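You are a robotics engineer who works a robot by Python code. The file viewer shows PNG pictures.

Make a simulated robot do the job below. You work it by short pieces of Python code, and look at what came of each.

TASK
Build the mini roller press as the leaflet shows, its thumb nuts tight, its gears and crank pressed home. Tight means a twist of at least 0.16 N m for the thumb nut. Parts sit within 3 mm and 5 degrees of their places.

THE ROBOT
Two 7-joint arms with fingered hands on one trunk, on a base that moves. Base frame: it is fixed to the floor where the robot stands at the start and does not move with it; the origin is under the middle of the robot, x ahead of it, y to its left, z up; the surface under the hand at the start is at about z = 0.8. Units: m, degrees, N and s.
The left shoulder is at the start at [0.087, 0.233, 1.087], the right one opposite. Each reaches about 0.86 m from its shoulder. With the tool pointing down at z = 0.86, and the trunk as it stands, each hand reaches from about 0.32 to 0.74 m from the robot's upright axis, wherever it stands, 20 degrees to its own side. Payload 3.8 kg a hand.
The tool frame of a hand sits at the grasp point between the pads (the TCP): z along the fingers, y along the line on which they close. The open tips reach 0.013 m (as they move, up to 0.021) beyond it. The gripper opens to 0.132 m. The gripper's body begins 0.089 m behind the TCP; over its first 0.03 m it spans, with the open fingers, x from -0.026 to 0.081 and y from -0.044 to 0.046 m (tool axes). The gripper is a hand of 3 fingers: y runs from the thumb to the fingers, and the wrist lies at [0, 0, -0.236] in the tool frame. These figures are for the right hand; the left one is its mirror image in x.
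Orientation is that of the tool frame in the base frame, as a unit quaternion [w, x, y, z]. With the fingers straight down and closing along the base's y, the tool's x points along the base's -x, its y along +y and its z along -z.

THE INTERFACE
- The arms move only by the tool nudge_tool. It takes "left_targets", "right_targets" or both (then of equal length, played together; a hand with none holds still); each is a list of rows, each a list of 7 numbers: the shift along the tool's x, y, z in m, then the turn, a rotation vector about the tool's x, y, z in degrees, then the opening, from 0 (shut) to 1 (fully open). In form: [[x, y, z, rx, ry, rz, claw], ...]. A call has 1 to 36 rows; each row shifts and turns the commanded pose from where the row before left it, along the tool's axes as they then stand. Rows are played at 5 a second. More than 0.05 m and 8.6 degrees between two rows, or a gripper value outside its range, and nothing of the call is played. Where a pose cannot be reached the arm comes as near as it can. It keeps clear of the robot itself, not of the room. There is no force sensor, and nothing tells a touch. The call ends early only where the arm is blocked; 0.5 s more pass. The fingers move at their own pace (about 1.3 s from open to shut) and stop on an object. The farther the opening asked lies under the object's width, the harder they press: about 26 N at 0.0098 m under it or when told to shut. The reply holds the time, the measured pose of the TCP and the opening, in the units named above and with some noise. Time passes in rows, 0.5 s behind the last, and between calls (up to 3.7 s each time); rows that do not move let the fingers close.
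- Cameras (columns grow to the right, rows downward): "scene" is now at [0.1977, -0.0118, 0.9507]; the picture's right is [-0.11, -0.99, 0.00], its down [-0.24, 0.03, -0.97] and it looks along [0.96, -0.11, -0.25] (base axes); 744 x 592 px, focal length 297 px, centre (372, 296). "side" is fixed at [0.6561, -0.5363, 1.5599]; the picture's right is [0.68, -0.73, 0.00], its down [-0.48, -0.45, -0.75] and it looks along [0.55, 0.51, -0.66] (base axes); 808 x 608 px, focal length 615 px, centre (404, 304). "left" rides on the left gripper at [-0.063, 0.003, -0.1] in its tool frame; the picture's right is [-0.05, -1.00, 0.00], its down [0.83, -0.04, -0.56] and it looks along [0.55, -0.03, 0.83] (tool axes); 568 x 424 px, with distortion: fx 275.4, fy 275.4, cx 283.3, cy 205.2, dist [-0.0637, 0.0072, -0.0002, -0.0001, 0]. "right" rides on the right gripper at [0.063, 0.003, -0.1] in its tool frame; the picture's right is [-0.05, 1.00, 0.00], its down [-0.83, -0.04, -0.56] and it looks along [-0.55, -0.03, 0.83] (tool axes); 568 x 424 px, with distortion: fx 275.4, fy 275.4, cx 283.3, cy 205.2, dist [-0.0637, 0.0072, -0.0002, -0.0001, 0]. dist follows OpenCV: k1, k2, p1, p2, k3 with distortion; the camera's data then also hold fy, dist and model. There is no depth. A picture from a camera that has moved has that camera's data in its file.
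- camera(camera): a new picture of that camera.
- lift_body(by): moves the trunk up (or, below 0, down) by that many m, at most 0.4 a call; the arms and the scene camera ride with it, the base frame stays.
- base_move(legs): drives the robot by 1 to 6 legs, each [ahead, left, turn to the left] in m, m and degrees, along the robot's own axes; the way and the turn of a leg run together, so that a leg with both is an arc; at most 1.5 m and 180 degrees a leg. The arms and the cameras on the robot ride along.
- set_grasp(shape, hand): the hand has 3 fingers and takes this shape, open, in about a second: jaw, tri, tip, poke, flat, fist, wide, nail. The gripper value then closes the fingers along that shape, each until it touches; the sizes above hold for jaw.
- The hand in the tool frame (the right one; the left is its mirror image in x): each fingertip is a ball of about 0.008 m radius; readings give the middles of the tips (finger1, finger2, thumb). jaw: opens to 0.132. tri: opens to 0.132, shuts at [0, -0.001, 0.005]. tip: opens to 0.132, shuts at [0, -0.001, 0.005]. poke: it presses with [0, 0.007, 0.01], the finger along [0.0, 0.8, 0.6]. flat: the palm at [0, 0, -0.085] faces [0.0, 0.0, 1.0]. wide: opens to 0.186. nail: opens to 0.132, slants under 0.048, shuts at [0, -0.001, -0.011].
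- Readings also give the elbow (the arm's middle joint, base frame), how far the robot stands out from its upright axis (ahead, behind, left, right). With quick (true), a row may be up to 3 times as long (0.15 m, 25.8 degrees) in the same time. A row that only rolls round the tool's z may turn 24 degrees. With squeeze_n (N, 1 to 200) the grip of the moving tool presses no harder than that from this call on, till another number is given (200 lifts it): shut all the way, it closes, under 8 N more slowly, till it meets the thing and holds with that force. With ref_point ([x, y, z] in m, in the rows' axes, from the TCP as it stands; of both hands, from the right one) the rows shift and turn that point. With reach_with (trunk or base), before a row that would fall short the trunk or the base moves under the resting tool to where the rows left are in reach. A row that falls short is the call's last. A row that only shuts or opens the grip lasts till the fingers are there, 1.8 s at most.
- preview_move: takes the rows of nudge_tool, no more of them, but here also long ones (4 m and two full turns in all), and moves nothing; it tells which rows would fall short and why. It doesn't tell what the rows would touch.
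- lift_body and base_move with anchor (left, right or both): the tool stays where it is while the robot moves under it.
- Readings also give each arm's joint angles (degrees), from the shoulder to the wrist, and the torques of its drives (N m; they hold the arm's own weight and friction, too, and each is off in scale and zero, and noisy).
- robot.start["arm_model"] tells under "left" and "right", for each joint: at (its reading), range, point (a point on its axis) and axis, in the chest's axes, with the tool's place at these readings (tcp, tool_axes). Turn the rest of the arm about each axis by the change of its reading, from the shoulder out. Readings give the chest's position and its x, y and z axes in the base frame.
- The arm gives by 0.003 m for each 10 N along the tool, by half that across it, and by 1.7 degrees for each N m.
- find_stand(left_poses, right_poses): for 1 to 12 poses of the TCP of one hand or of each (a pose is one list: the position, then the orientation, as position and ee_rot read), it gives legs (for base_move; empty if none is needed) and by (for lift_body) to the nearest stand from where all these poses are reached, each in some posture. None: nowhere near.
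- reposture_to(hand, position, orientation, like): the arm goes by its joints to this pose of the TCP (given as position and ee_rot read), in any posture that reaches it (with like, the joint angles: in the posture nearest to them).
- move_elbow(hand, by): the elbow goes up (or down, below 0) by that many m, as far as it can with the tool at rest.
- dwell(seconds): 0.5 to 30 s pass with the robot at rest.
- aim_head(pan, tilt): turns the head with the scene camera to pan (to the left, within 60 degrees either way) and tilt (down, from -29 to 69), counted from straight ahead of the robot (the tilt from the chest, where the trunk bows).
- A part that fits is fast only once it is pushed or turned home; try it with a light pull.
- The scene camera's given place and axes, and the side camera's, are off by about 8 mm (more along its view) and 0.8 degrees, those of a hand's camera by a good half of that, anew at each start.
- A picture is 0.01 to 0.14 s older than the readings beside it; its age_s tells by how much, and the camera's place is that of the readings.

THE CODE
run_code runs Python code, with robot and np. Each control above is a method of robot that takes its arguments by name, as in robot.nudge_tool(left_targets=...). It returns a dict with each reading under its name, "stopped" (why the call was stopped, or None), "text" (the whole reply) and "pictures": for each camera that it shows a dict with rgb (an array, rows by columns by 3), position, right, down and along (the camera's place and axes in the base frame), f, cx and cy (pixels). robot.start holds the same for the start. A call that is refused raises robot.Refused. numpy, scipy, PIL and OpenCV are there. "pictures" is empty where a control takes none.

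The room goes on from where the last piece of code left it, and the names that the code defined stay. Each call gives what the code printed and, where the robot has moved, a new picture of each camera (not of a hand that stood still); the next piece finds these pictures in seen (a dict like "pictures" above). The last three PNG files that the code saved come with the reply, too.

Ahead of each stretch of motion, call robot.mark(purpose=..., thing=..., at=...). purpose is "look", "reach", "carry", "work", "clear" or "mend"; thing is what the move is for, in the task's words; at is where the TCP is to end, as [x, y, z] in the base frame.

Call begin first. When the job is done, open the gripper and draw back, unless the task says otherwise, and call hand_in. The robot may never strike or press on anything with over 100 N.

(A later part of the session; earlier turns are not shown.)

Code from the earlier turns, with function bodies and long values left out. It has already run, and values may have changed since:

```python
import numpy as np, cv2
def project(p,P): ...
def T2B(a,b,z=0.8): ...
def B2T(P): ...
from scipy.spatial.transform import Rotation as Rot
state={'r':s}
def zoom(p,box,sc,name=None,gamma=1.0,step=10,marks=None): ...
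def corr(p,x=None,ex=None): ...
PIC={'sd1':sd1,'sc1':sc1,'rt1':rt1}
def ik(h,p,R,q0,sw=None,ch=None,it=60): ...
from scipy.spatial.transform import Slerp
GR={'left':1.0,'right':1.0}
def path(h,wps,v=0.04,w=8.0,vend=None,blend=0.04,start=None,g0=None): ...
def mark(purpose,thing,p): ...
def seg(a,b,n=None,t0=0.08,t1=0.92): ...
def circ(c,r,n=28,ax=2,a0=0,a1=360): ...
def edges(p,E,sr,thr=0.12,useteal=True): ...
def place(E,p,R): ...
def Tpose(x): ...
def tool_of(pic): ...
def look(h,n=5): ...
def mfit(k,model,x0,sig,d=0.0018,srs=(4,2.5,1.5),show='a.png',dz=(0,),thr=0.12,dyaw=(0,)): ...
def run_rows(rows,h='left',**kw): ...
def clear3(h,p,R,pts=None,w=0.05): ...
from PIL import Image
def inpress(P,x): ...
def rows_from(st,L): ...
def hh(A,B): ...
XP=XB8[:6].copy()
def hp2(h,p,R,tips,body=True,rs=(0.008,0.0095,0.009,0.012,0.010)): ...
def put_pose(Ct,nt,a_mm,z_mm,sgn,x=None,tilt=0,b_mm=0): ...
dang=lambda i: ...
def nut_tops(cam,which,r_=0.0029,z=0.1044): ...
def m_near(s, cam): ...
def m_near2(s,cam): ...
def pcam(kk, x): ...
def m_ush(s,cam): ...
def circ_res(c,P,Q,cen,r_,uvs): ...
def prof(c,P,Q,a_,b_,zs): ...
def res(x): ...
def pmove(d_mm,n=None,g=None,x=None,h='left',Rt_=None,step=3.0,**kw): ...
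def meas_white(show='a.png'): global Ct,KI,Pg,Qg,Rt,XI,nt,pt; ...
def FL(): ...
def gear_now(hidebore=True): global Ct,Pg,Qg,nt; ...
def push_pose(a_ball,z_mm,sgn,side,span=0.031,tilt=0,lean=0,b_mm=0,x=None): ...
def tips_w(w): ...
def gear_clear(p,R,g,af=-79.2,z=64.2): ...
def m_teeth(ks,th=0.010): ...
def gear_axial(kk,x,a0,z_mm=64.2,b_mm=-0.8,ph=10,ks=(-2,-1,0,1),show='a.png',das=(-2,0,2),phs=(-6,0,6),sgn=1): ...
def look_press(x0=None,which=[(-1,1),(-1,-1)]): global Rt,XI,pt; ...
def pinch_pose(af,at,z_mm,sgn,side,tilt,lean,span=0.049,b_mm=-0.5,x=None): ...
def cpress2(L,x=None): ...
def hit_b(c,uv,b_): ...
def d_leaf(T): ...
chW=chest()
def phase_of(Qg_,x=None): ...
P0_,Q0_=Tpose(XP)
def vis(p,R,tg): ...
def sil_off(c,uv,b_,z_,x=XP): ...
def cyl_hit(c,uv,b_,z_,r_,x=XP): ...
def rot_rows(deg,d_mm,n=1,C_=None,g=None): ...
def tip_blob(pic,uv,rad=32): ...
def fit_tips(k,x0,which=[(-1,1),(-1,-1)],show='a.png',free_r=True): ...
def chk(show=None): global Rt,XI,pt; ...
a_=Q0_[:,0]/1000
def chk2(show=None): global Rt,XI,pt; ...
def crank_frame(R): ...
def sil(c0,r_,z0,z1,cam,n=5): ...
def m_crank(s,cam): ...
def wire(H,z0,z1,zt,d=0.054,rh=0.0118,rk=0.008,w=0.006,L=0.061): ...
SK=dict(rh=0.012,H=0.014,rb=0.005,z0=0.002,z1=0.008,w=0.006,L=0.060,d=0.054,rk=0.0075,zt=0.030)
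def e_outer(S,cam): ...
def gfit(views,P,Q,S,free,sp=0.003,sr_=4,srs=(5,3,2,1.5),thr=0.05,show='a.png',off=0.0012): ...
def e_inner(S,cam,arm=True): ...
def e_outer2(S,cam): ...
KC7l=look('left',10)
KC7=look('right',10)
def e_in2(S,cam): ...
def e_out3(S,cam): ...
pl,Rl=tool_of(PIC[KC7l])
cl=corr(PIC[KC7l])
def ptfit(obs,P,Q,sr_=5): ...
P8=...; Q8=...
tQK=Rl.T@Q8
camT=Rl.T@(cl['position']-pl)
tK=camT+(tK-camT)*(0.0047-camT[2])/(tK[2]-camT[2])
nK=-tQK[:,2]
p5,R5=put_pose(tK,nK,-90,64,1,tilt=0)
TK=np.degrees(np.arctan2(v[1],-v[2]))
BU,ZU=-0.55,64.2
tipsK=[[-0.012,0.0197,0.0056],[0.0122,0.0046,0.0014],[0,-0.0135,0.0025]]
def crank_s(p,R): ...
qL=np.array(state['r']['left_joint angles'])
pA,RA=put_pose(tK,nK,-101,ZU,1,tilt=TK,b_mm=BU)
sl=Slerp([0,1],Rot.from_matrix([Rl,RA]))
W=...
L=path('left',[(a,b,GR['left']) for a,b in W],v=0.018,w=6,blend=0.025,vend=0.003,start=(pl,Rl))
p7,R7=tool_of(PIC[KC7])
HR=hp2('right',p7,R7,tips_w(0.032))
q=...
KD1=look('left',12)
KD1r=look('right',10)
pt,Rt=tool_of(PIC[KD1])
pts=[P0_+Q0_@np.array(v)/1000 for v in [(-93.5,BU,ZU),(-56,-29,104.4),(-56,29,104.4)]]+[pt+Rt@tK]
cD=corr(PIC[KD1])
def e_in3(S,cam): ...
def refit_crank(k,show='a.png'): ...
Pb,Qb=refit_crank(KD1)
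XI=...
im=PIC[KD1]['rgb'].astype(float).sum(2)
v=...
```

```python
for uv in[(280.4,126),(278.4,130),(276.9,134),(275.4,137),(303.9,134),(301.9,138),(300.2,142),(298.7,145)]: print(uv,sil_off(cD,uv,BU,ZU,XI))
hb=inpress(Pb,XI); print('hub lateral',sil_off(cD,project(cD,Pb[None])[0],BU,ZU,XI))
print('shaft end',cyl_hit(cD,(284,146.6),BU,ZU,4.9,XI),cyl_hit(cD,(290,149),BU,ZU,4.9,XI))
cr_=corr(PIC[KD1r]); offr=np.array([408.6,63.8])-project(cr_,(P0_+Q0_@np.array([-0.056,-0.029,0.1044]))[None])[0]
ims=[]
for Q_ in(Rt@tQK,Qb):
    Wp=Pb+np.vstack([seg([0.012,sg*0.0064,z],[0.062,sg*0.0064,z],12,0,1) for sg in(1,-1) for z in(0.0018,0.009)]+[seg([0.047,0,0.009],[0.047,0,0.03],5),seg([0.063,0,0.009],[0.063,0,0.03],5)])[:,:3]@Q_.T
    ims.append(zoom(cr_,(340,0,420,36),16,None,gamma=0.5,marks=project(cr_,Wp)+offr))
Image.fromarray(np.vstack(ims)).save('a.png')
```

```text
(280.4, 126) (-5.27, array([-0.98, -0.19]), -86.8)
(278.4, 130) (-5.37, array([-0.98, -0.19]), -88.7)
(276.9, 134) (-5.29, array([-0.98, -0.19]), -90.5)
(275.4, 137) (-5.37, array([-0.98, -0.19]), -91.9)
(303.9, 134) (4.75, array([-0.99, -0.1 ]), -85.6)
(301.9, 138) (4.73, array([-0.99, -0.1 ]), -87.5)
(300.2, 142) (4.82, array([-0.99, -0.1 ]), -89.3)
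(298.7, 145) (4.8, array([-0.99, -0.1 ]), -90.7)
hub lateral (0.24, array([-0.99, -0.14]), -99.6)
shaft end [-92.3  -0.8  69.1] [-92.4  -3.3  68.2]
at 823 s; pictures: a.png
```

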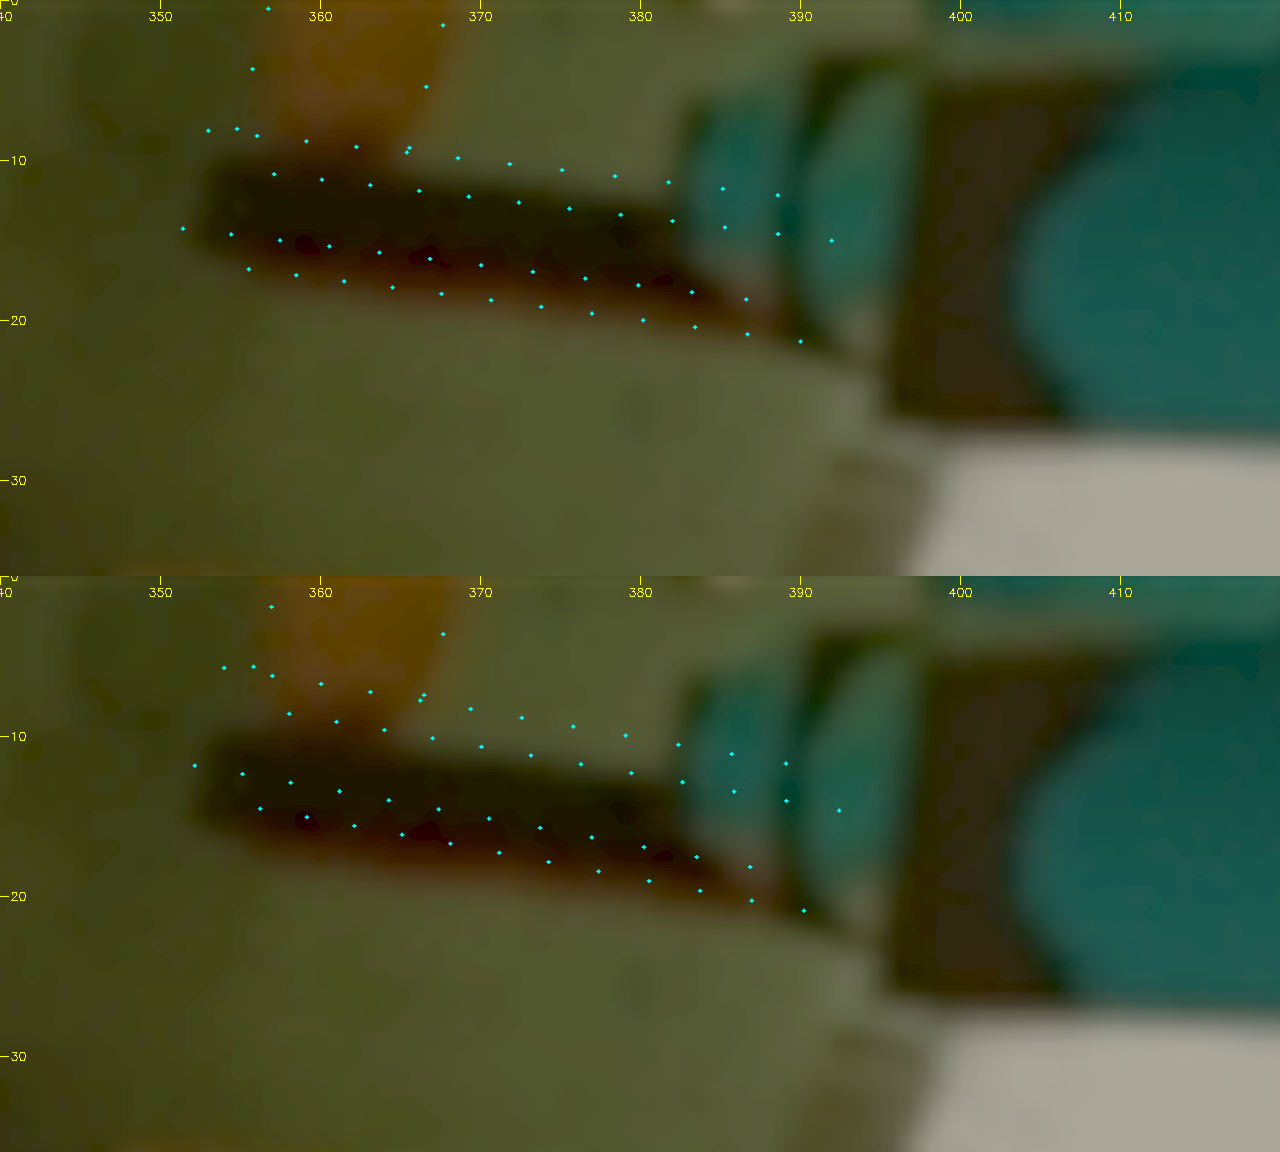

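```python
tK=Rt.T@(Pb-pt)
mark('work','crank',pt+22*a_)
rows=pmove((3,0.5,0.1),n=2)+pmove((7.5,0,0),n=7)
r=run_rows(rows)
def chk3(show='a.png'):
    global pt,Rt,XI
    k=look('left',10); pt,Rt=tool_of(PIC[k])
    try: XI=fit_tips(k,XP,show=None)
    except Exception as e: print('no tips',e)
    print('hub face',inpress(pt+Rt@tK,XI),'F',FL())
    Pq,Qq=Tpose(XI); zoom(PIC[k],(215,95,355,220),9,show,gamma=0.5,marks=project(corr(PIC[k]),place(np.vstack([circ((0,0,0),SK['rh'],16),circ((0,0,SK['H']),SK['rh'],16)]),pt+Rt@tK,Rt@tQK)[:,:3])); return k
KD2=chk3()
```

```text
stopped None
left t=825.0 TCP [0.2729 0.6064 0.8833] yaw 18.5 tilt 17.8 w 0.0135 q [116.8, 39.1, -126.5, 94.7, -76.7, 59.5, -18.7] sw 50 {'leaf': (0.044, 'hand'), 'back': (0.229, 'cam'), 'far': (0.107, 'elbow')}
   tips [[-0.0118, 0.0185, 0.0055], [0.0118, 0.0052, 0.0013], [-0.0004, -0.0136, 0.0034]] tq [15.15, 3.38, 5.22, -4.16, -0.48, -0.15, 0.0]
tips fit [ 0.3781  0.6079  0.8167 -2.3073  0.003 ] med res 0.020
hub face [-89.8  -0.1  63.3] F (array([ 2.7, -0.2, -0.1]), np.float64(0.04))
at 825 s; pictures: scene, left, side, a.png
```

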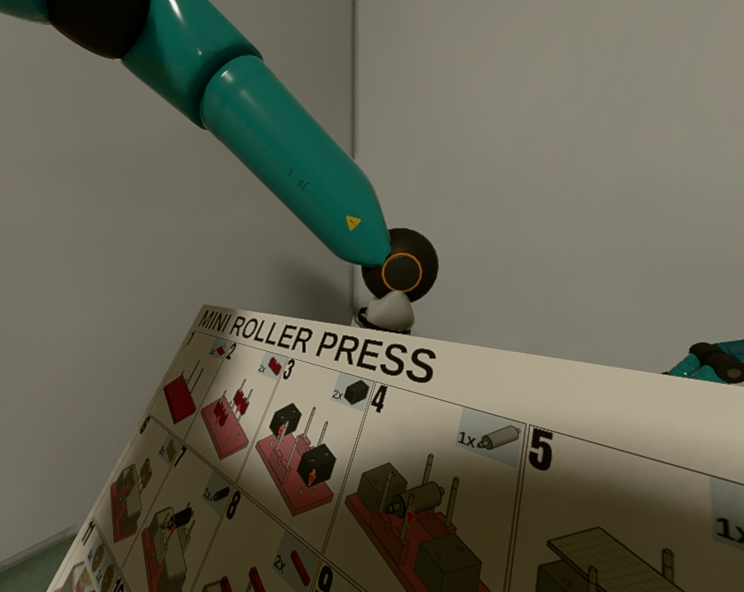

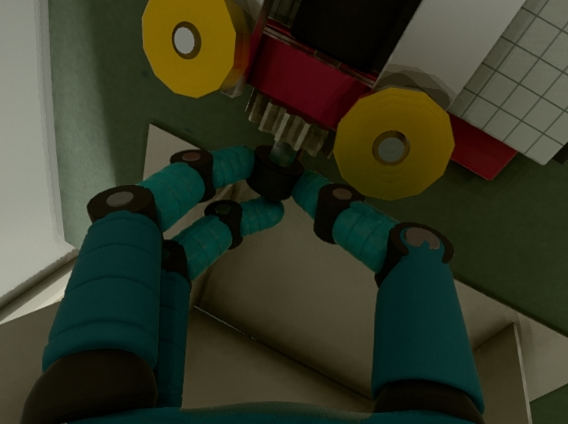

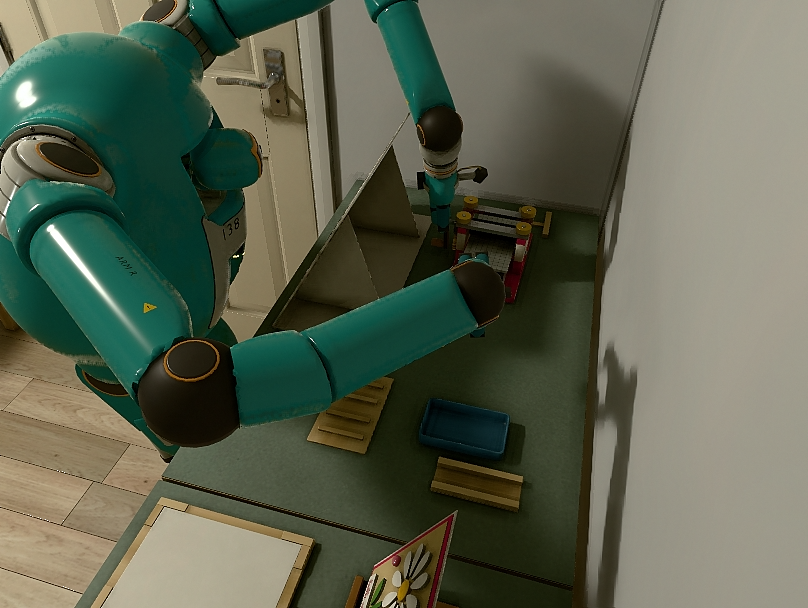

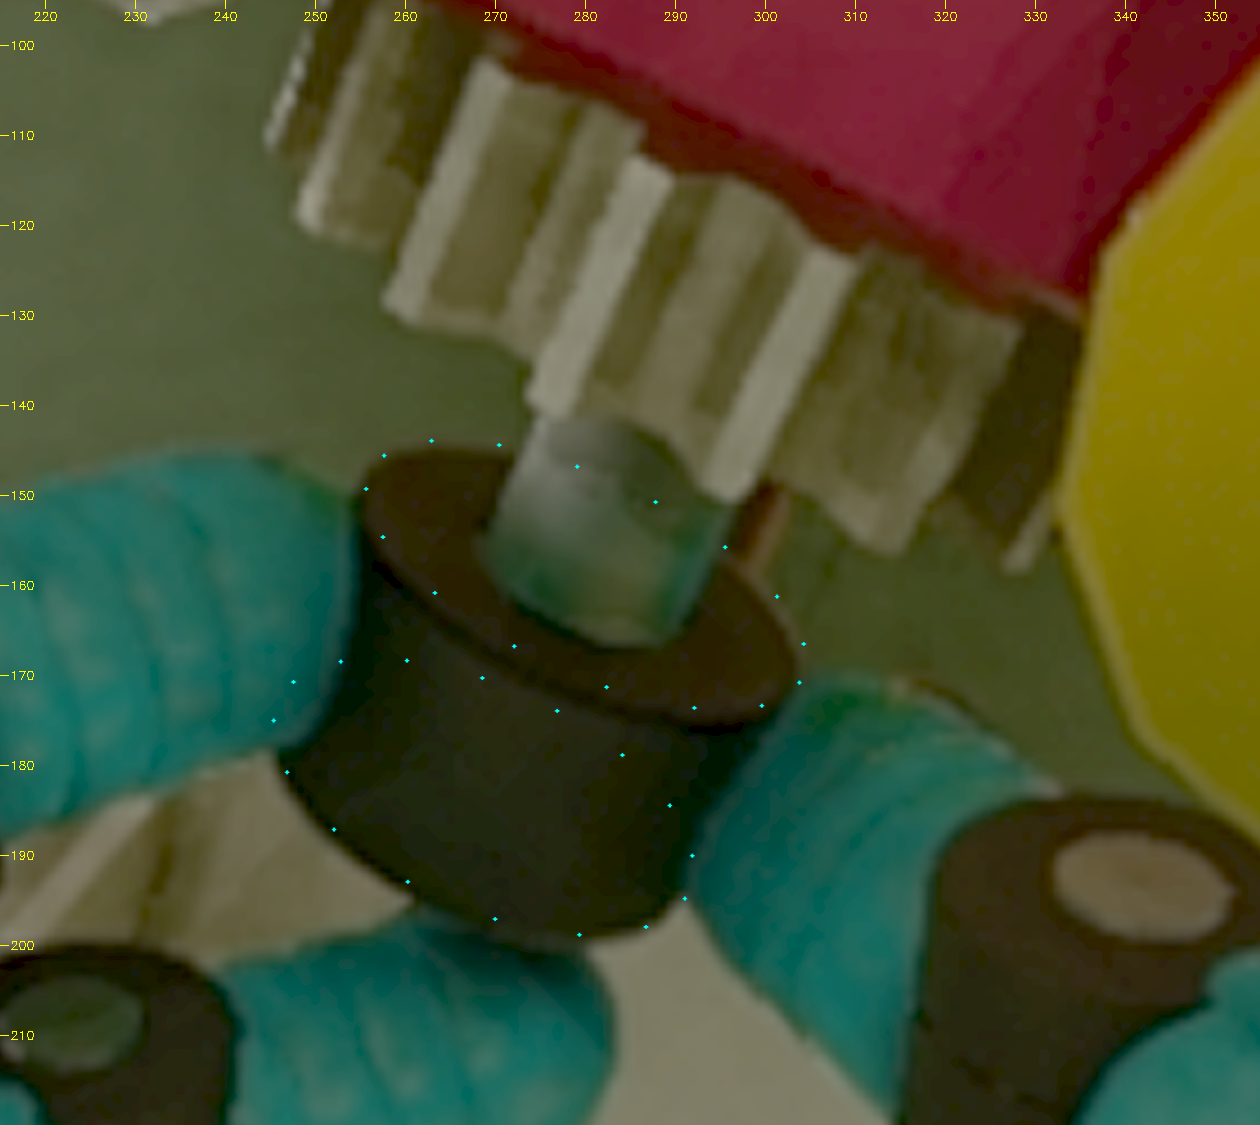

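```python
gear_axial(KD2,XI,-66.5,64.2,-0.5,ph=3.5,ks=(-2,-1,0,1),show=None,das=(-1.5,0,1.5),phs=(-4,0,4))
X1=mfit(KD1,lambda s,c:nut_tops(c,[(-1,1),(-1,-1)]),list(XP),[.002,.002,.0006,0.3,0,0],d=0.0012,dz=(0,),srs=(4,3,2,1.5),show=None,thr=0.07)
gear_axial(KD1,X1,-66.5,64.2,-0.5,ph=3.5,ks=(-2,-1,0,1),show=None,das=(-1.5,0,1.5),phs=(-4,0,4))
zoom(PIC[KD2],(250,132,310,185),20,'a.png',gamma=0.45)
cD=corr(PIC[KD2])
print([cyl_hit(cD,uv,-0.3,64.2,4.9,XI) for uv in[(276,163.8),(281,166.3),(286,166.7)]])
print([sil_off(cD,uv,-0.3,64.2,XI) for uv in[(271.7,147),(269.3,153),(294.8,154),(291.5,161)]])
```

```text
inner face a -65.44  b -0.53 phase 3.9 score 48/56
fit [0.3781, 0.6062, 0.8172, -2.169, 0.0, 0.0] 
  sd [0.0, 0.0001, 0.0001, 0.0889, 0.0, 0.0] n 21 / 32 med|e| 0.38
inner face a -67.37  b -0.66 phase 3.7 score 46/56
[array([-90.5,  -0.2,  69.1]), array([-90.6,  -2.5,  68.6]), array([-90.4,  -4.3,  67. ])]
[(-5.37, array([-0.98, -0.19]), -86.5), (-5.29, array([-0.98, -0.19]), -89.4), (4.67, array([-1. , -0.1]), -84.9), (4.72, array([-1. , -0.1]), -88.4)]
at 825 s; pictures: a.png
```

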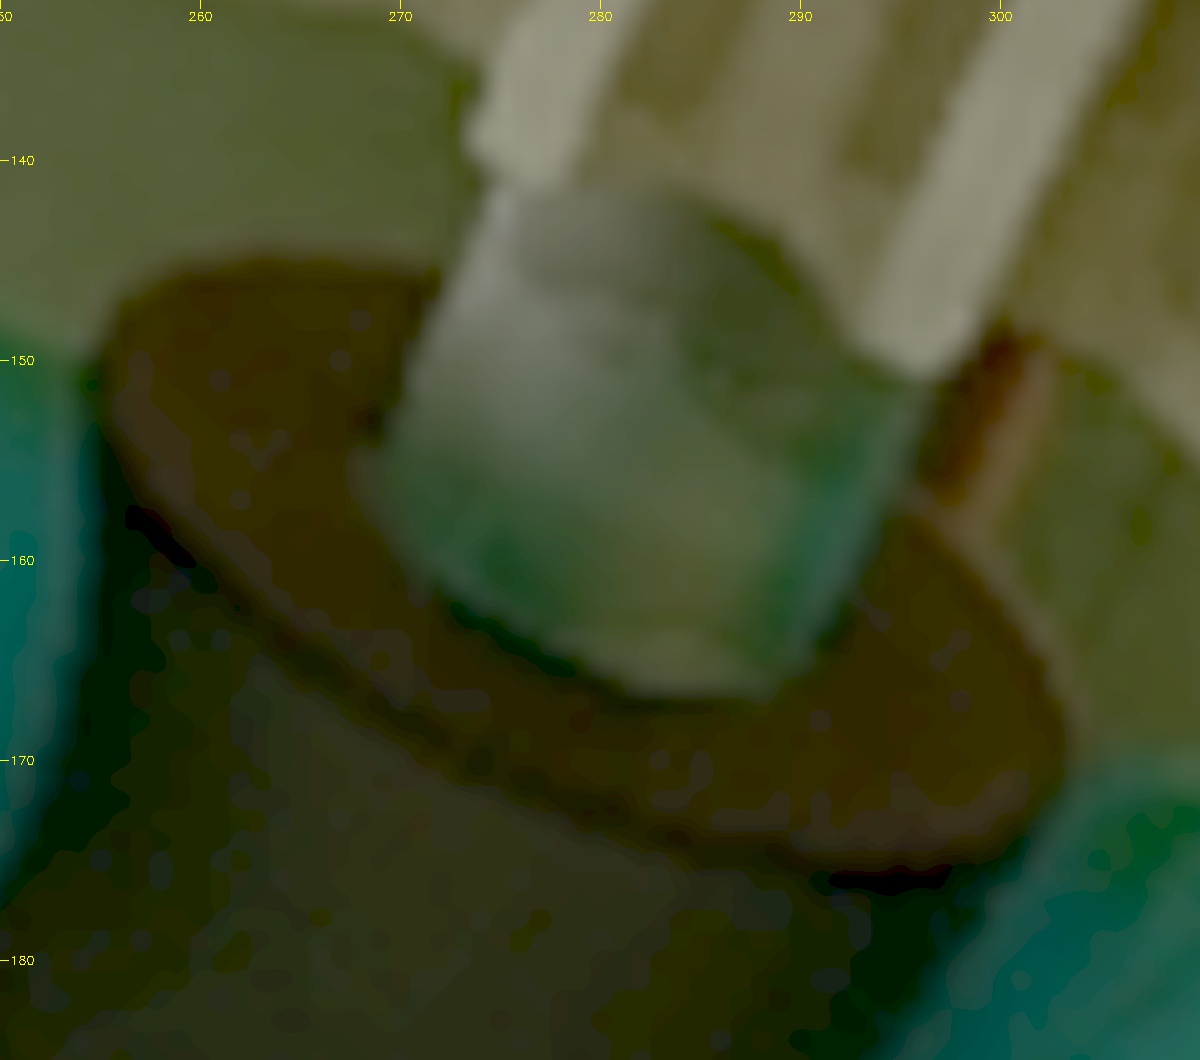

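```python
def e_in4(S,cam):
    az=np.degrees(np.arctan2(cam[1],cam[0]))
    return np.vstack([circ((0,0,0),S['rh'],30,2,50,300),circ((0,0,S['H']),S['rh'],12,2,az-55,az+55)])
def hub_on_plane(k,X,a_mm):
    p_,R_=tool_of(PIC[k]); c=corr(PIC[k]); P1,Q1,_=gfit([(c,e_in4)],p_+R_@tK-0.0005*Q0_[:,0],R_@tQK,SK,{},sp=0.0007,sr_=0.7,srs=(2,1.5,1.2),show='a.png',thr=0.04)
    o=inpress(c['position'],X); Pq,Qq=Tpose(X); d=Qq.T@(P1-c['position']); o=Qq.T@(c['position']-Pq)*1000
    print('fit',inpress(P1,X),[(a,(o+d*(a-o[0])/d[0]).round(2)) for a in a_mm],(Qq.T@Q1[:,2]).round(3))
hub_on_plane(KD2,XI,(-90.5,-90.2,-89.9))
# shaft end arc
Pq,Qq=Tpose(XI); E=lambda S,cam:np.vstack([circ((0,0,0),0.0049,14,2,110,250),sil((0,0),0.0049,-0.006,-0.001,cam,5)])
Qsh=np.c_[-Qq[:,2],-Qq[:,1],-Qq[:,0]]
Ps,_,_=gfit([(cD,E)],Pq+Qq@np.array([-0.0905,-0.0001,0.0642]),Qsh,SK,{},sp=0.0005,sr_=0.05,srs=(1.5,1.2),show='b.png',thr=0.04); print(inpress(Ps,XI),project(cD,Ps[None]))
```

```text
{} sd pos [0.07 0.19 0.36] rot [0.4 0.4 0.7] offs [] med 0.13
fit [-90.2  -0.   63.8] [(-90.5, array([-90.5 ,   0.07,  63.  ])), (-90.2, array([-90.2 ,  -0.02,  63.67])), (-89.9, array([-89.9 ,  -0.12,  64.35]))] [-1.     0.005  0.011]
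{} sd pos [0.08 0.37 0.72] rot [0.  0.1 0. ] offs [] med 0.23
[-90.3  -0.2  64.6] [[279.37612452 159.96911478]]
at 825 s; pictures: a.png, b.png
```

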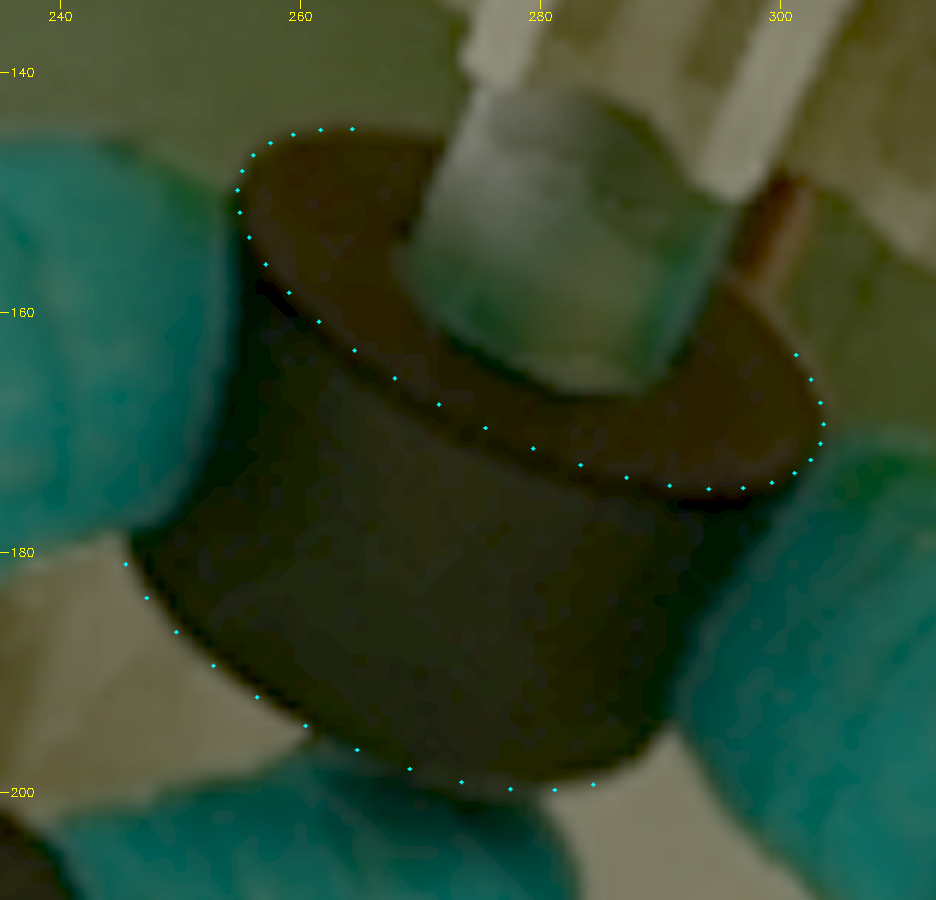

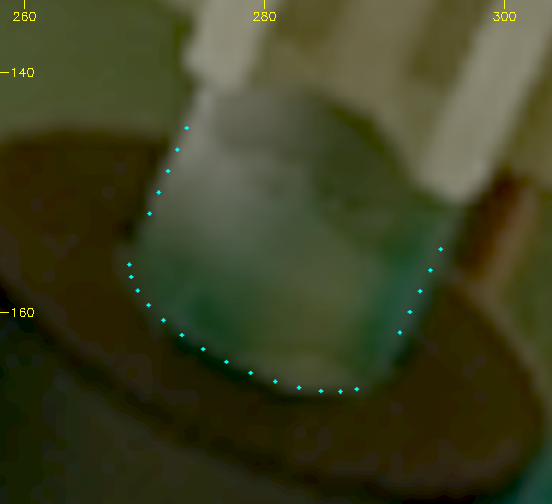

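```python
rows=pmove((-1.2,-0.1,0.45),n=1)+pmove((0,0,0.4),n=1)+pmove((4.2,0,0),n=5)
r=run_rows(rows); KD3=chk3(); gear_axial(KD3,XI,-66,64.2,-0.5,ph=3.5,ks=(-2,-1,0,1),show=None,das=(-1.5,0,1.5),phs=(-4,0,4))
```

```text
stopped None
left t=826.8 TCP [0.2737 0.604  0.8825] yaw 18.5 tilt 17.7 w 0.0136 q [116.6, 38.9, -126.3, 94.1, -76.4, 59.9, -19.1] sw 49 {'leaf': (0.046, 'hand'), 'back': (0.228, 'cam'), 'far': (0.107, 'elbow')}
   tips [[-0.0118, 0.0185, 0.0055], [0.0118, 0.0052, 0.0013], [-0.0004, -0.0136, 0.0034]] tq [17.14, 3.74, 5.95, -5.72, -1.11, -0.62, -0.08]
tips fit [ 0.3781  0.6071  0.8157 -2.3061  0.003 ] med res 0.018
hub face [-88.9  -0.4  63.6] F (array([ 6.3, -0.3,  1.6]), np.float64(-0.01))
inner face a -65.19  b -0.54 phase 3.1 score 47/56
at 827 s; pictures: scene, side, a.png
```

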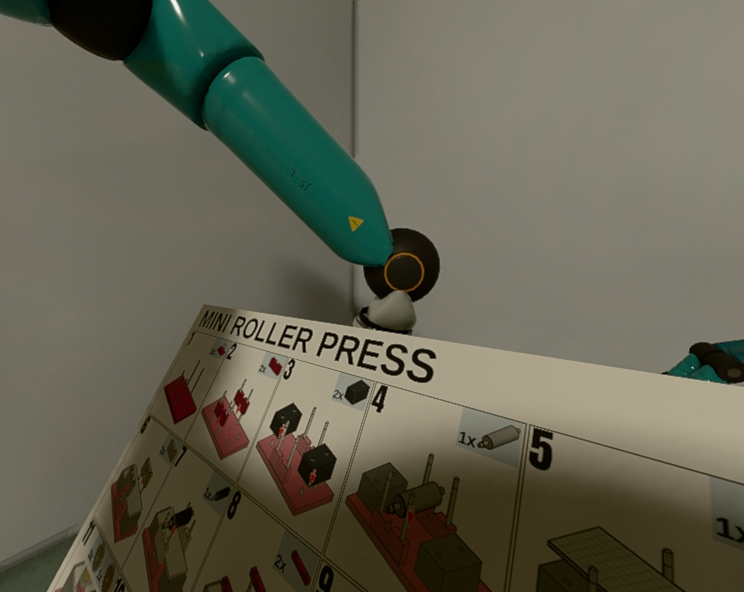

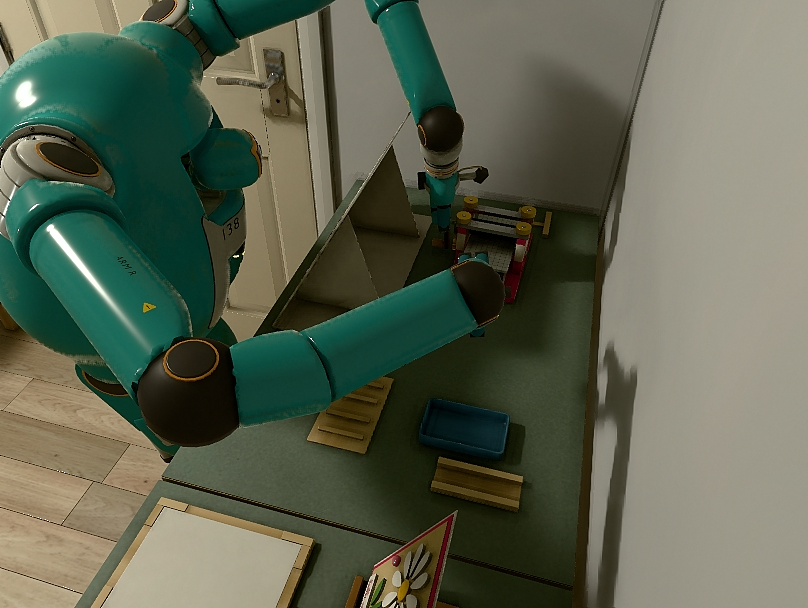

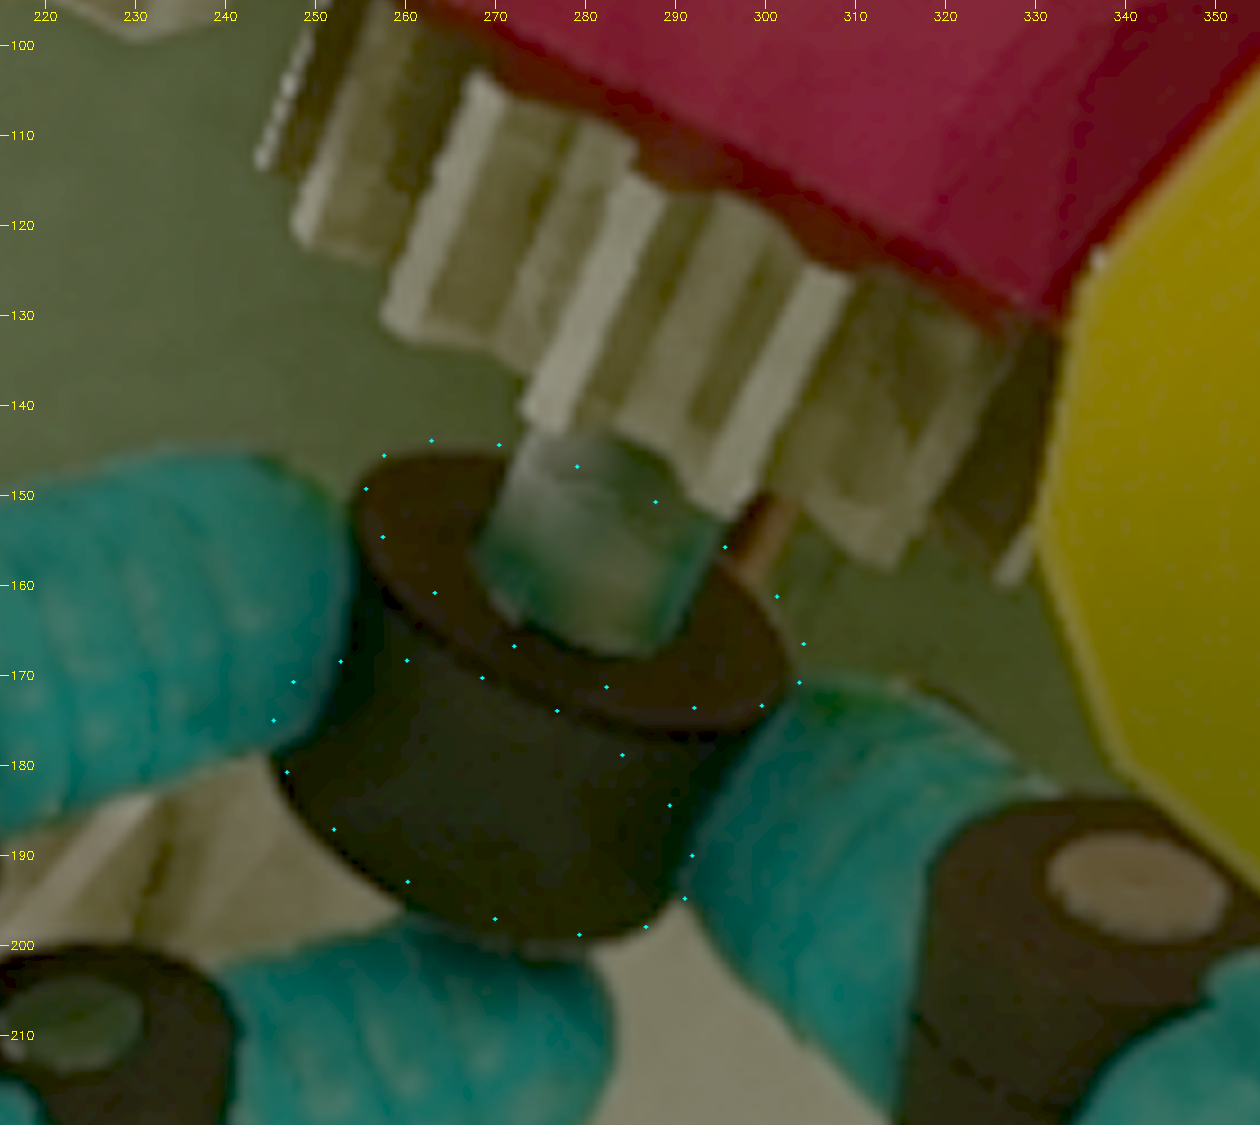

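```python
rows=pmove((-4.2,0,0),n=2)+pmove((0,0,0.5),n=1)
r=run_rows(rows); KD4=chk3('c.png'); gear_axial(KD4,XI,-66,64.2,-0.5,ph=3.5,ks=(-2,-1,0,1),show=None,das=(-1.5,0,1.5),phs=(-4,0,4))
hub_on_plane(KD4,XI,(-91.5,-91,-90.5,-90.2))
cD=corr(PIC[KD4]); Pq,Qq=Tpose(XI)
Ps,_,_=gfit([(cD,E)],Pq+Qq@np.array([-0.0905,-0.0001,0.0642]),Qsh,SK,{},sp=0.0005,sr_=0.05,srs=(1.5,1.2),show=None,thr=0.04); print(inpress(Ps,XI))
zoom(PIC[KD4],(250,132,310,185),20,'b.png',gamma=0.45);
```

```text
stopped None
left t=827.5 TCP [0.2729 0.6033 0.8837] yaw 18.3 tilt 17.8 w 0.0135 q [116.9, 39.2, -126.4, 94.9, -76.9, 59.6, -18.5] sw 49 {'leaf': (0.044, 'hand'), 'back': (0.229, 'cam'), 'far': (0.107, 'elbow')}
   tips [[-0.0118, 0.0185, 0.0055], [0.0118, 0.0052, 0.0013], [-0.0004, -0.0136, 0.0034]] tq [15.21, 3.8, 4.75, -3.22, -0.28, -0.08, 0.01]
tips fit [ 0.3788  0.6078  0.8172 -2.2617  0.003 ] med res 0.020
hub face [-89.7  -1.   64. ] F (array([ 1.4, -0.3,  0.3]), np.float64(0.04))
inner face a -65.21  b -0.68 phase 2.9 score 48/56
{} sd pos [0.1  0.26 0.5 ] rot [0.6 0.5 0.7] offs [] med 0.35
fit [-90.5  -0.5  63.6] [(-91.5, array([-91.5 ,  -0.21,  61.44])), (-91, array([-91.  ,  -0.38,  62.58])), (-90.5, array([-90.5 ,  -0.54,  63.71])), (-90.2, array([-90.2 ,  -0.64,  64.39]))] [-1.     0.005 -0.016]
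{} sd pos [0.09 0.44 0.86] rot [0.  0.1 0. ] offs [] med 0.24
[-90.   -0.4  64.6]
at 828 s; pictures: scene, side, c.png, a.png, b.png
```

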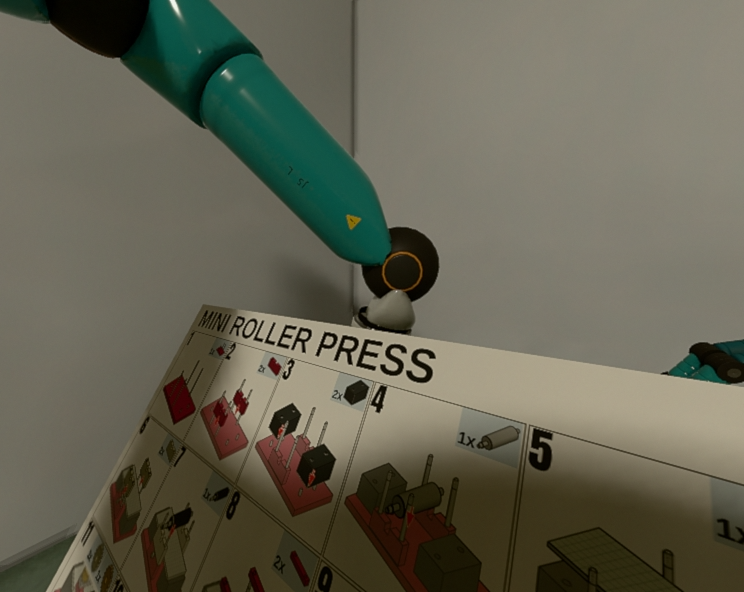

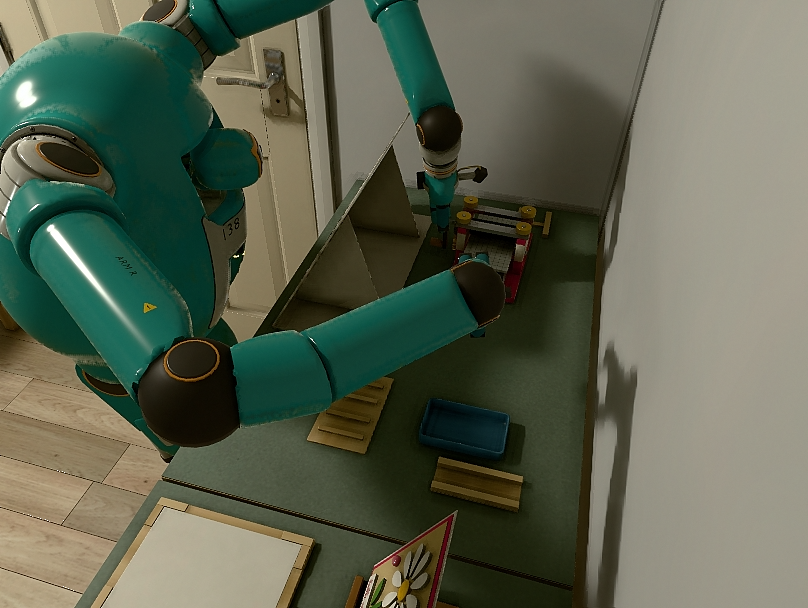

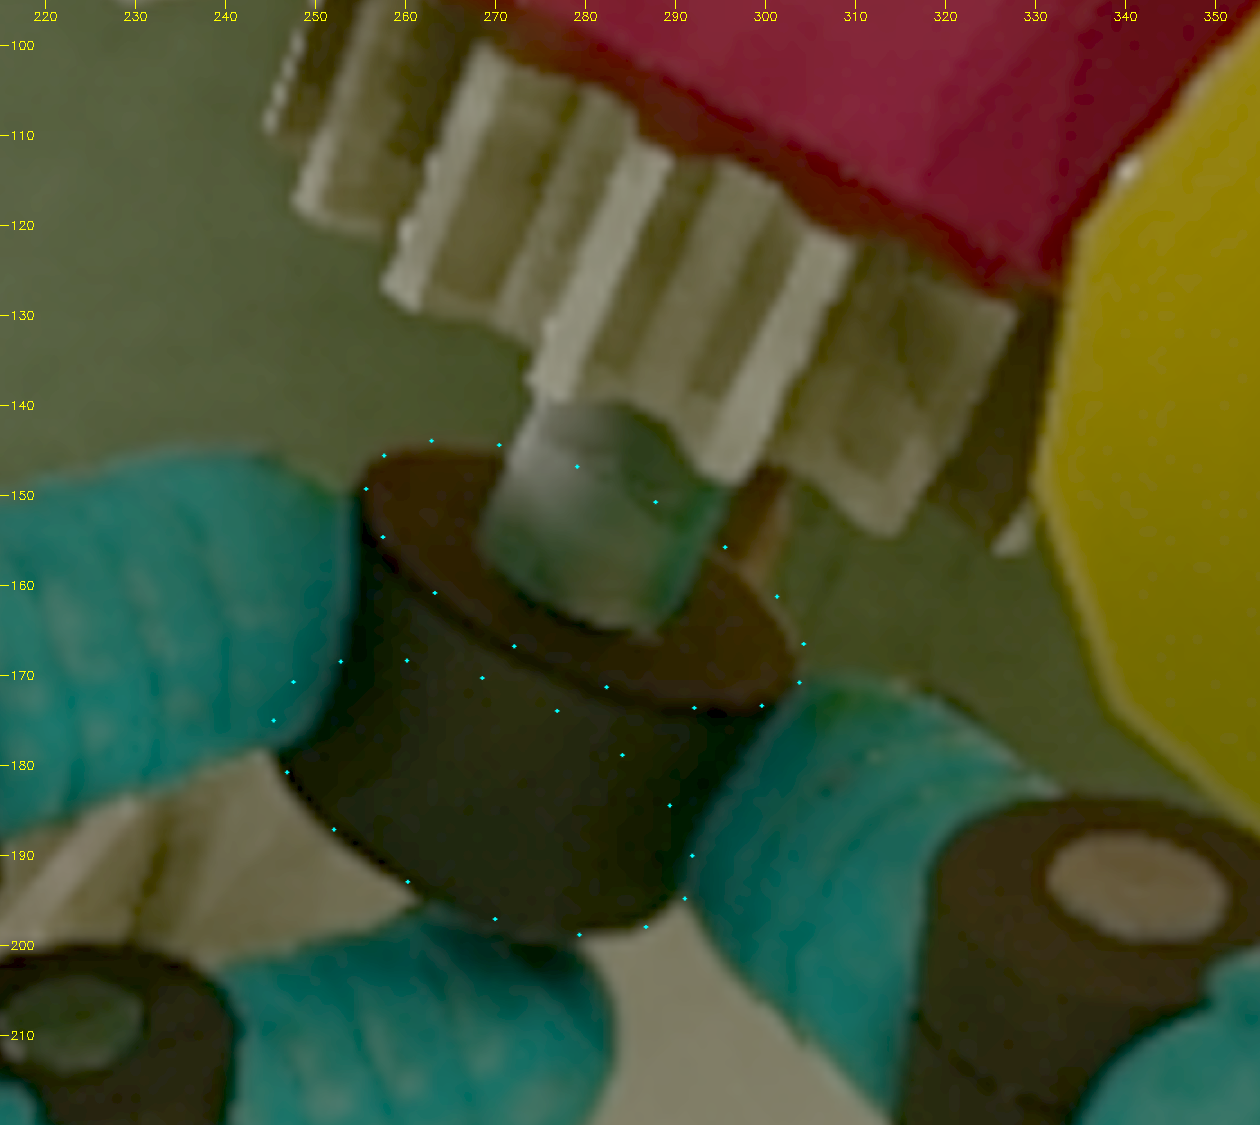

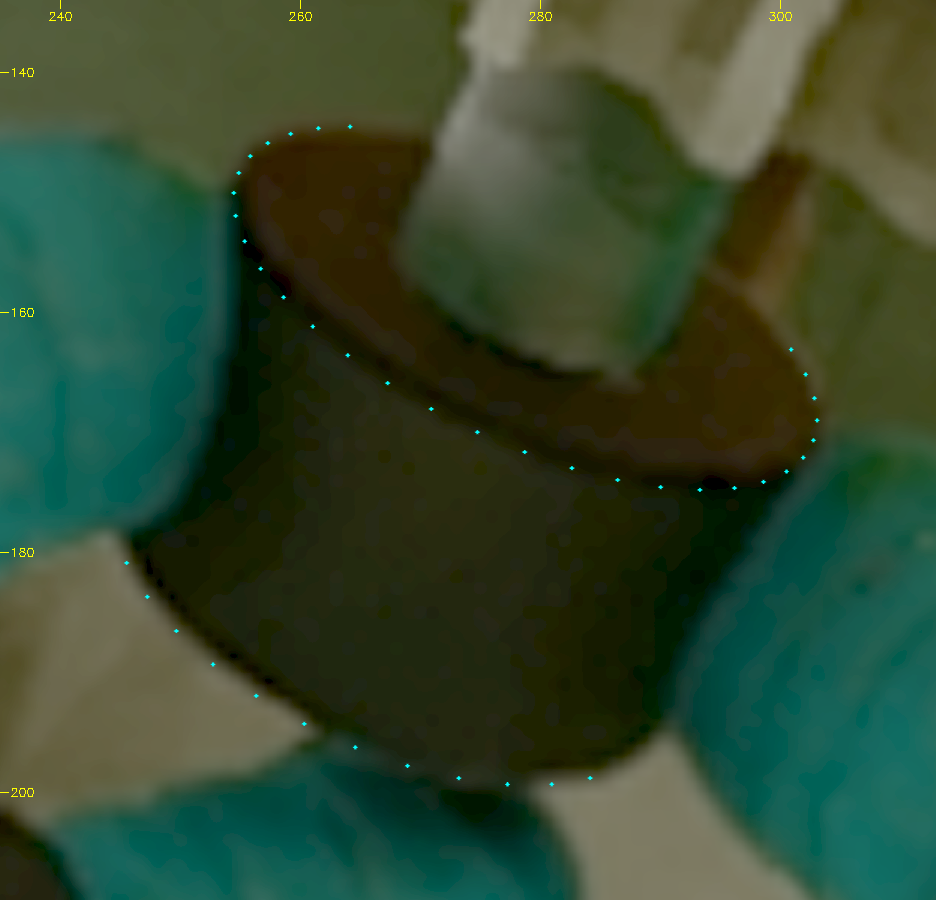

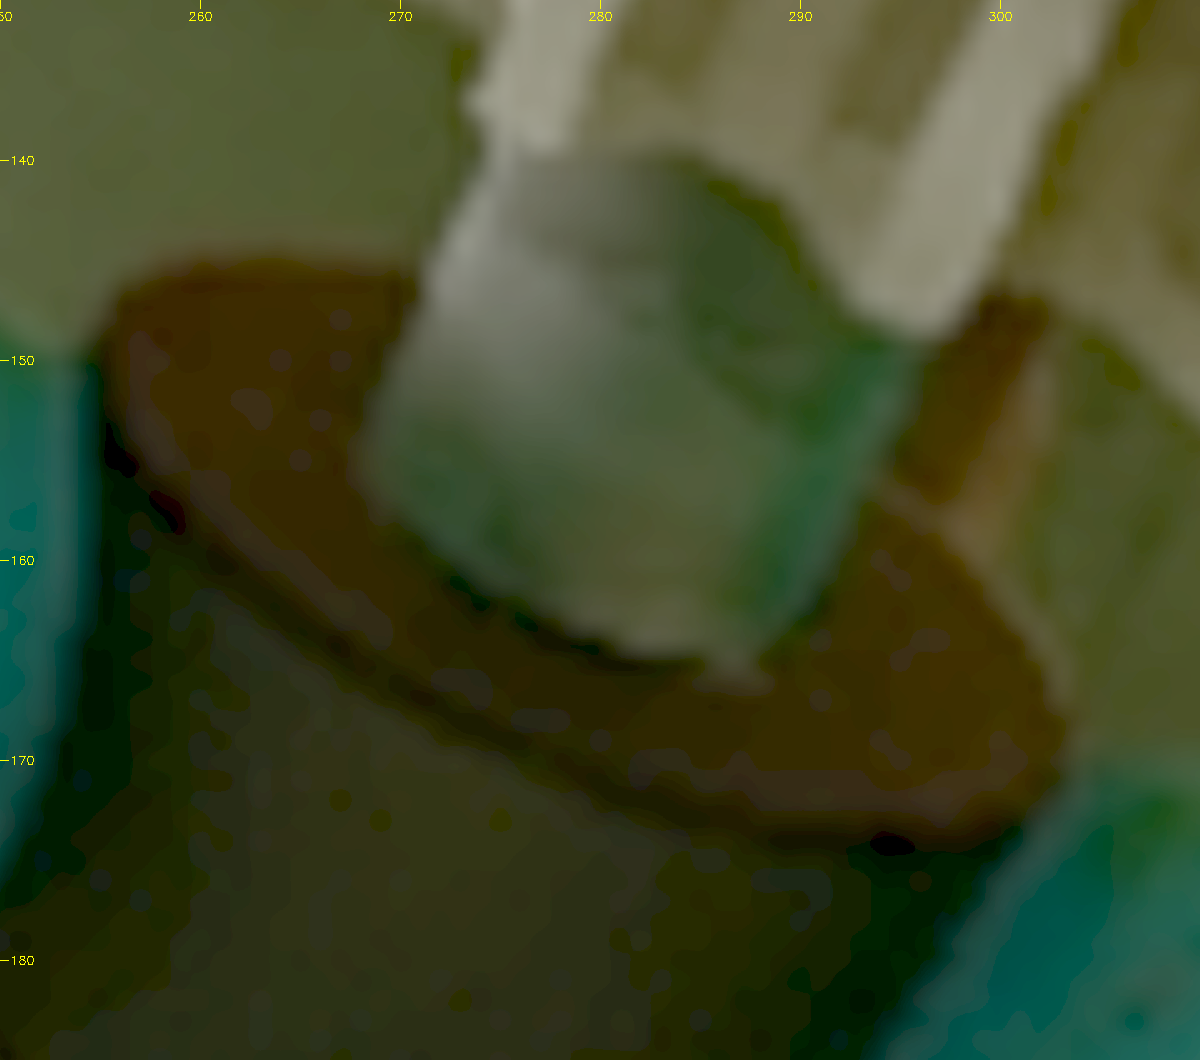

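```python
rows=pmove((3.0,0.15,0),n=4)
r=run_rows(rows); KD5=chk3('c.png'); gear_axial(KD5,XI,-66,64.2,-0.5,ph=3.5,ks=(-2,-1,0,1),show=None,das=(-1.5,0,1.5),phs=(-4,0,4))
cD=corr(PIC[KD5]); Pq,Qq=Tpose(XI)
```

```text
stopped None
left t=828.5 TCP [0.273  0.6054 0.8837] yaw 18.6 tilt 17.7 w 0.0136 q [116.7, 39.1, -126.3, 94.4, -76.6, 59.8, -19.0] sw 49 {'leaf': (0.045, 'hand'), 'back': (0.229, 'cam'), 'far': (0.107, 'elbow')}
   tips [[-0.0118, 0.0185, 0.0055], [0.0118, 0.0052, 0.0013], [-0.0004, -0.0136, 0.0034]] tq [16.23, 3.93, 5.1, -4.79, -0.93, -0.24, -0.02]
tips fit [ 0.3782  0.6079  0.8177 -2.3933  0.003 ] med res 0.018
hub face [-89.1  -0.2  63.7] F (array([4.4, 0.6, 0.9]), np.float64(-0.0))
inner face a -65.15  b -0.37 phase 3.3 score 48/56
at 829 s; pictures: scene, side, c.png
```

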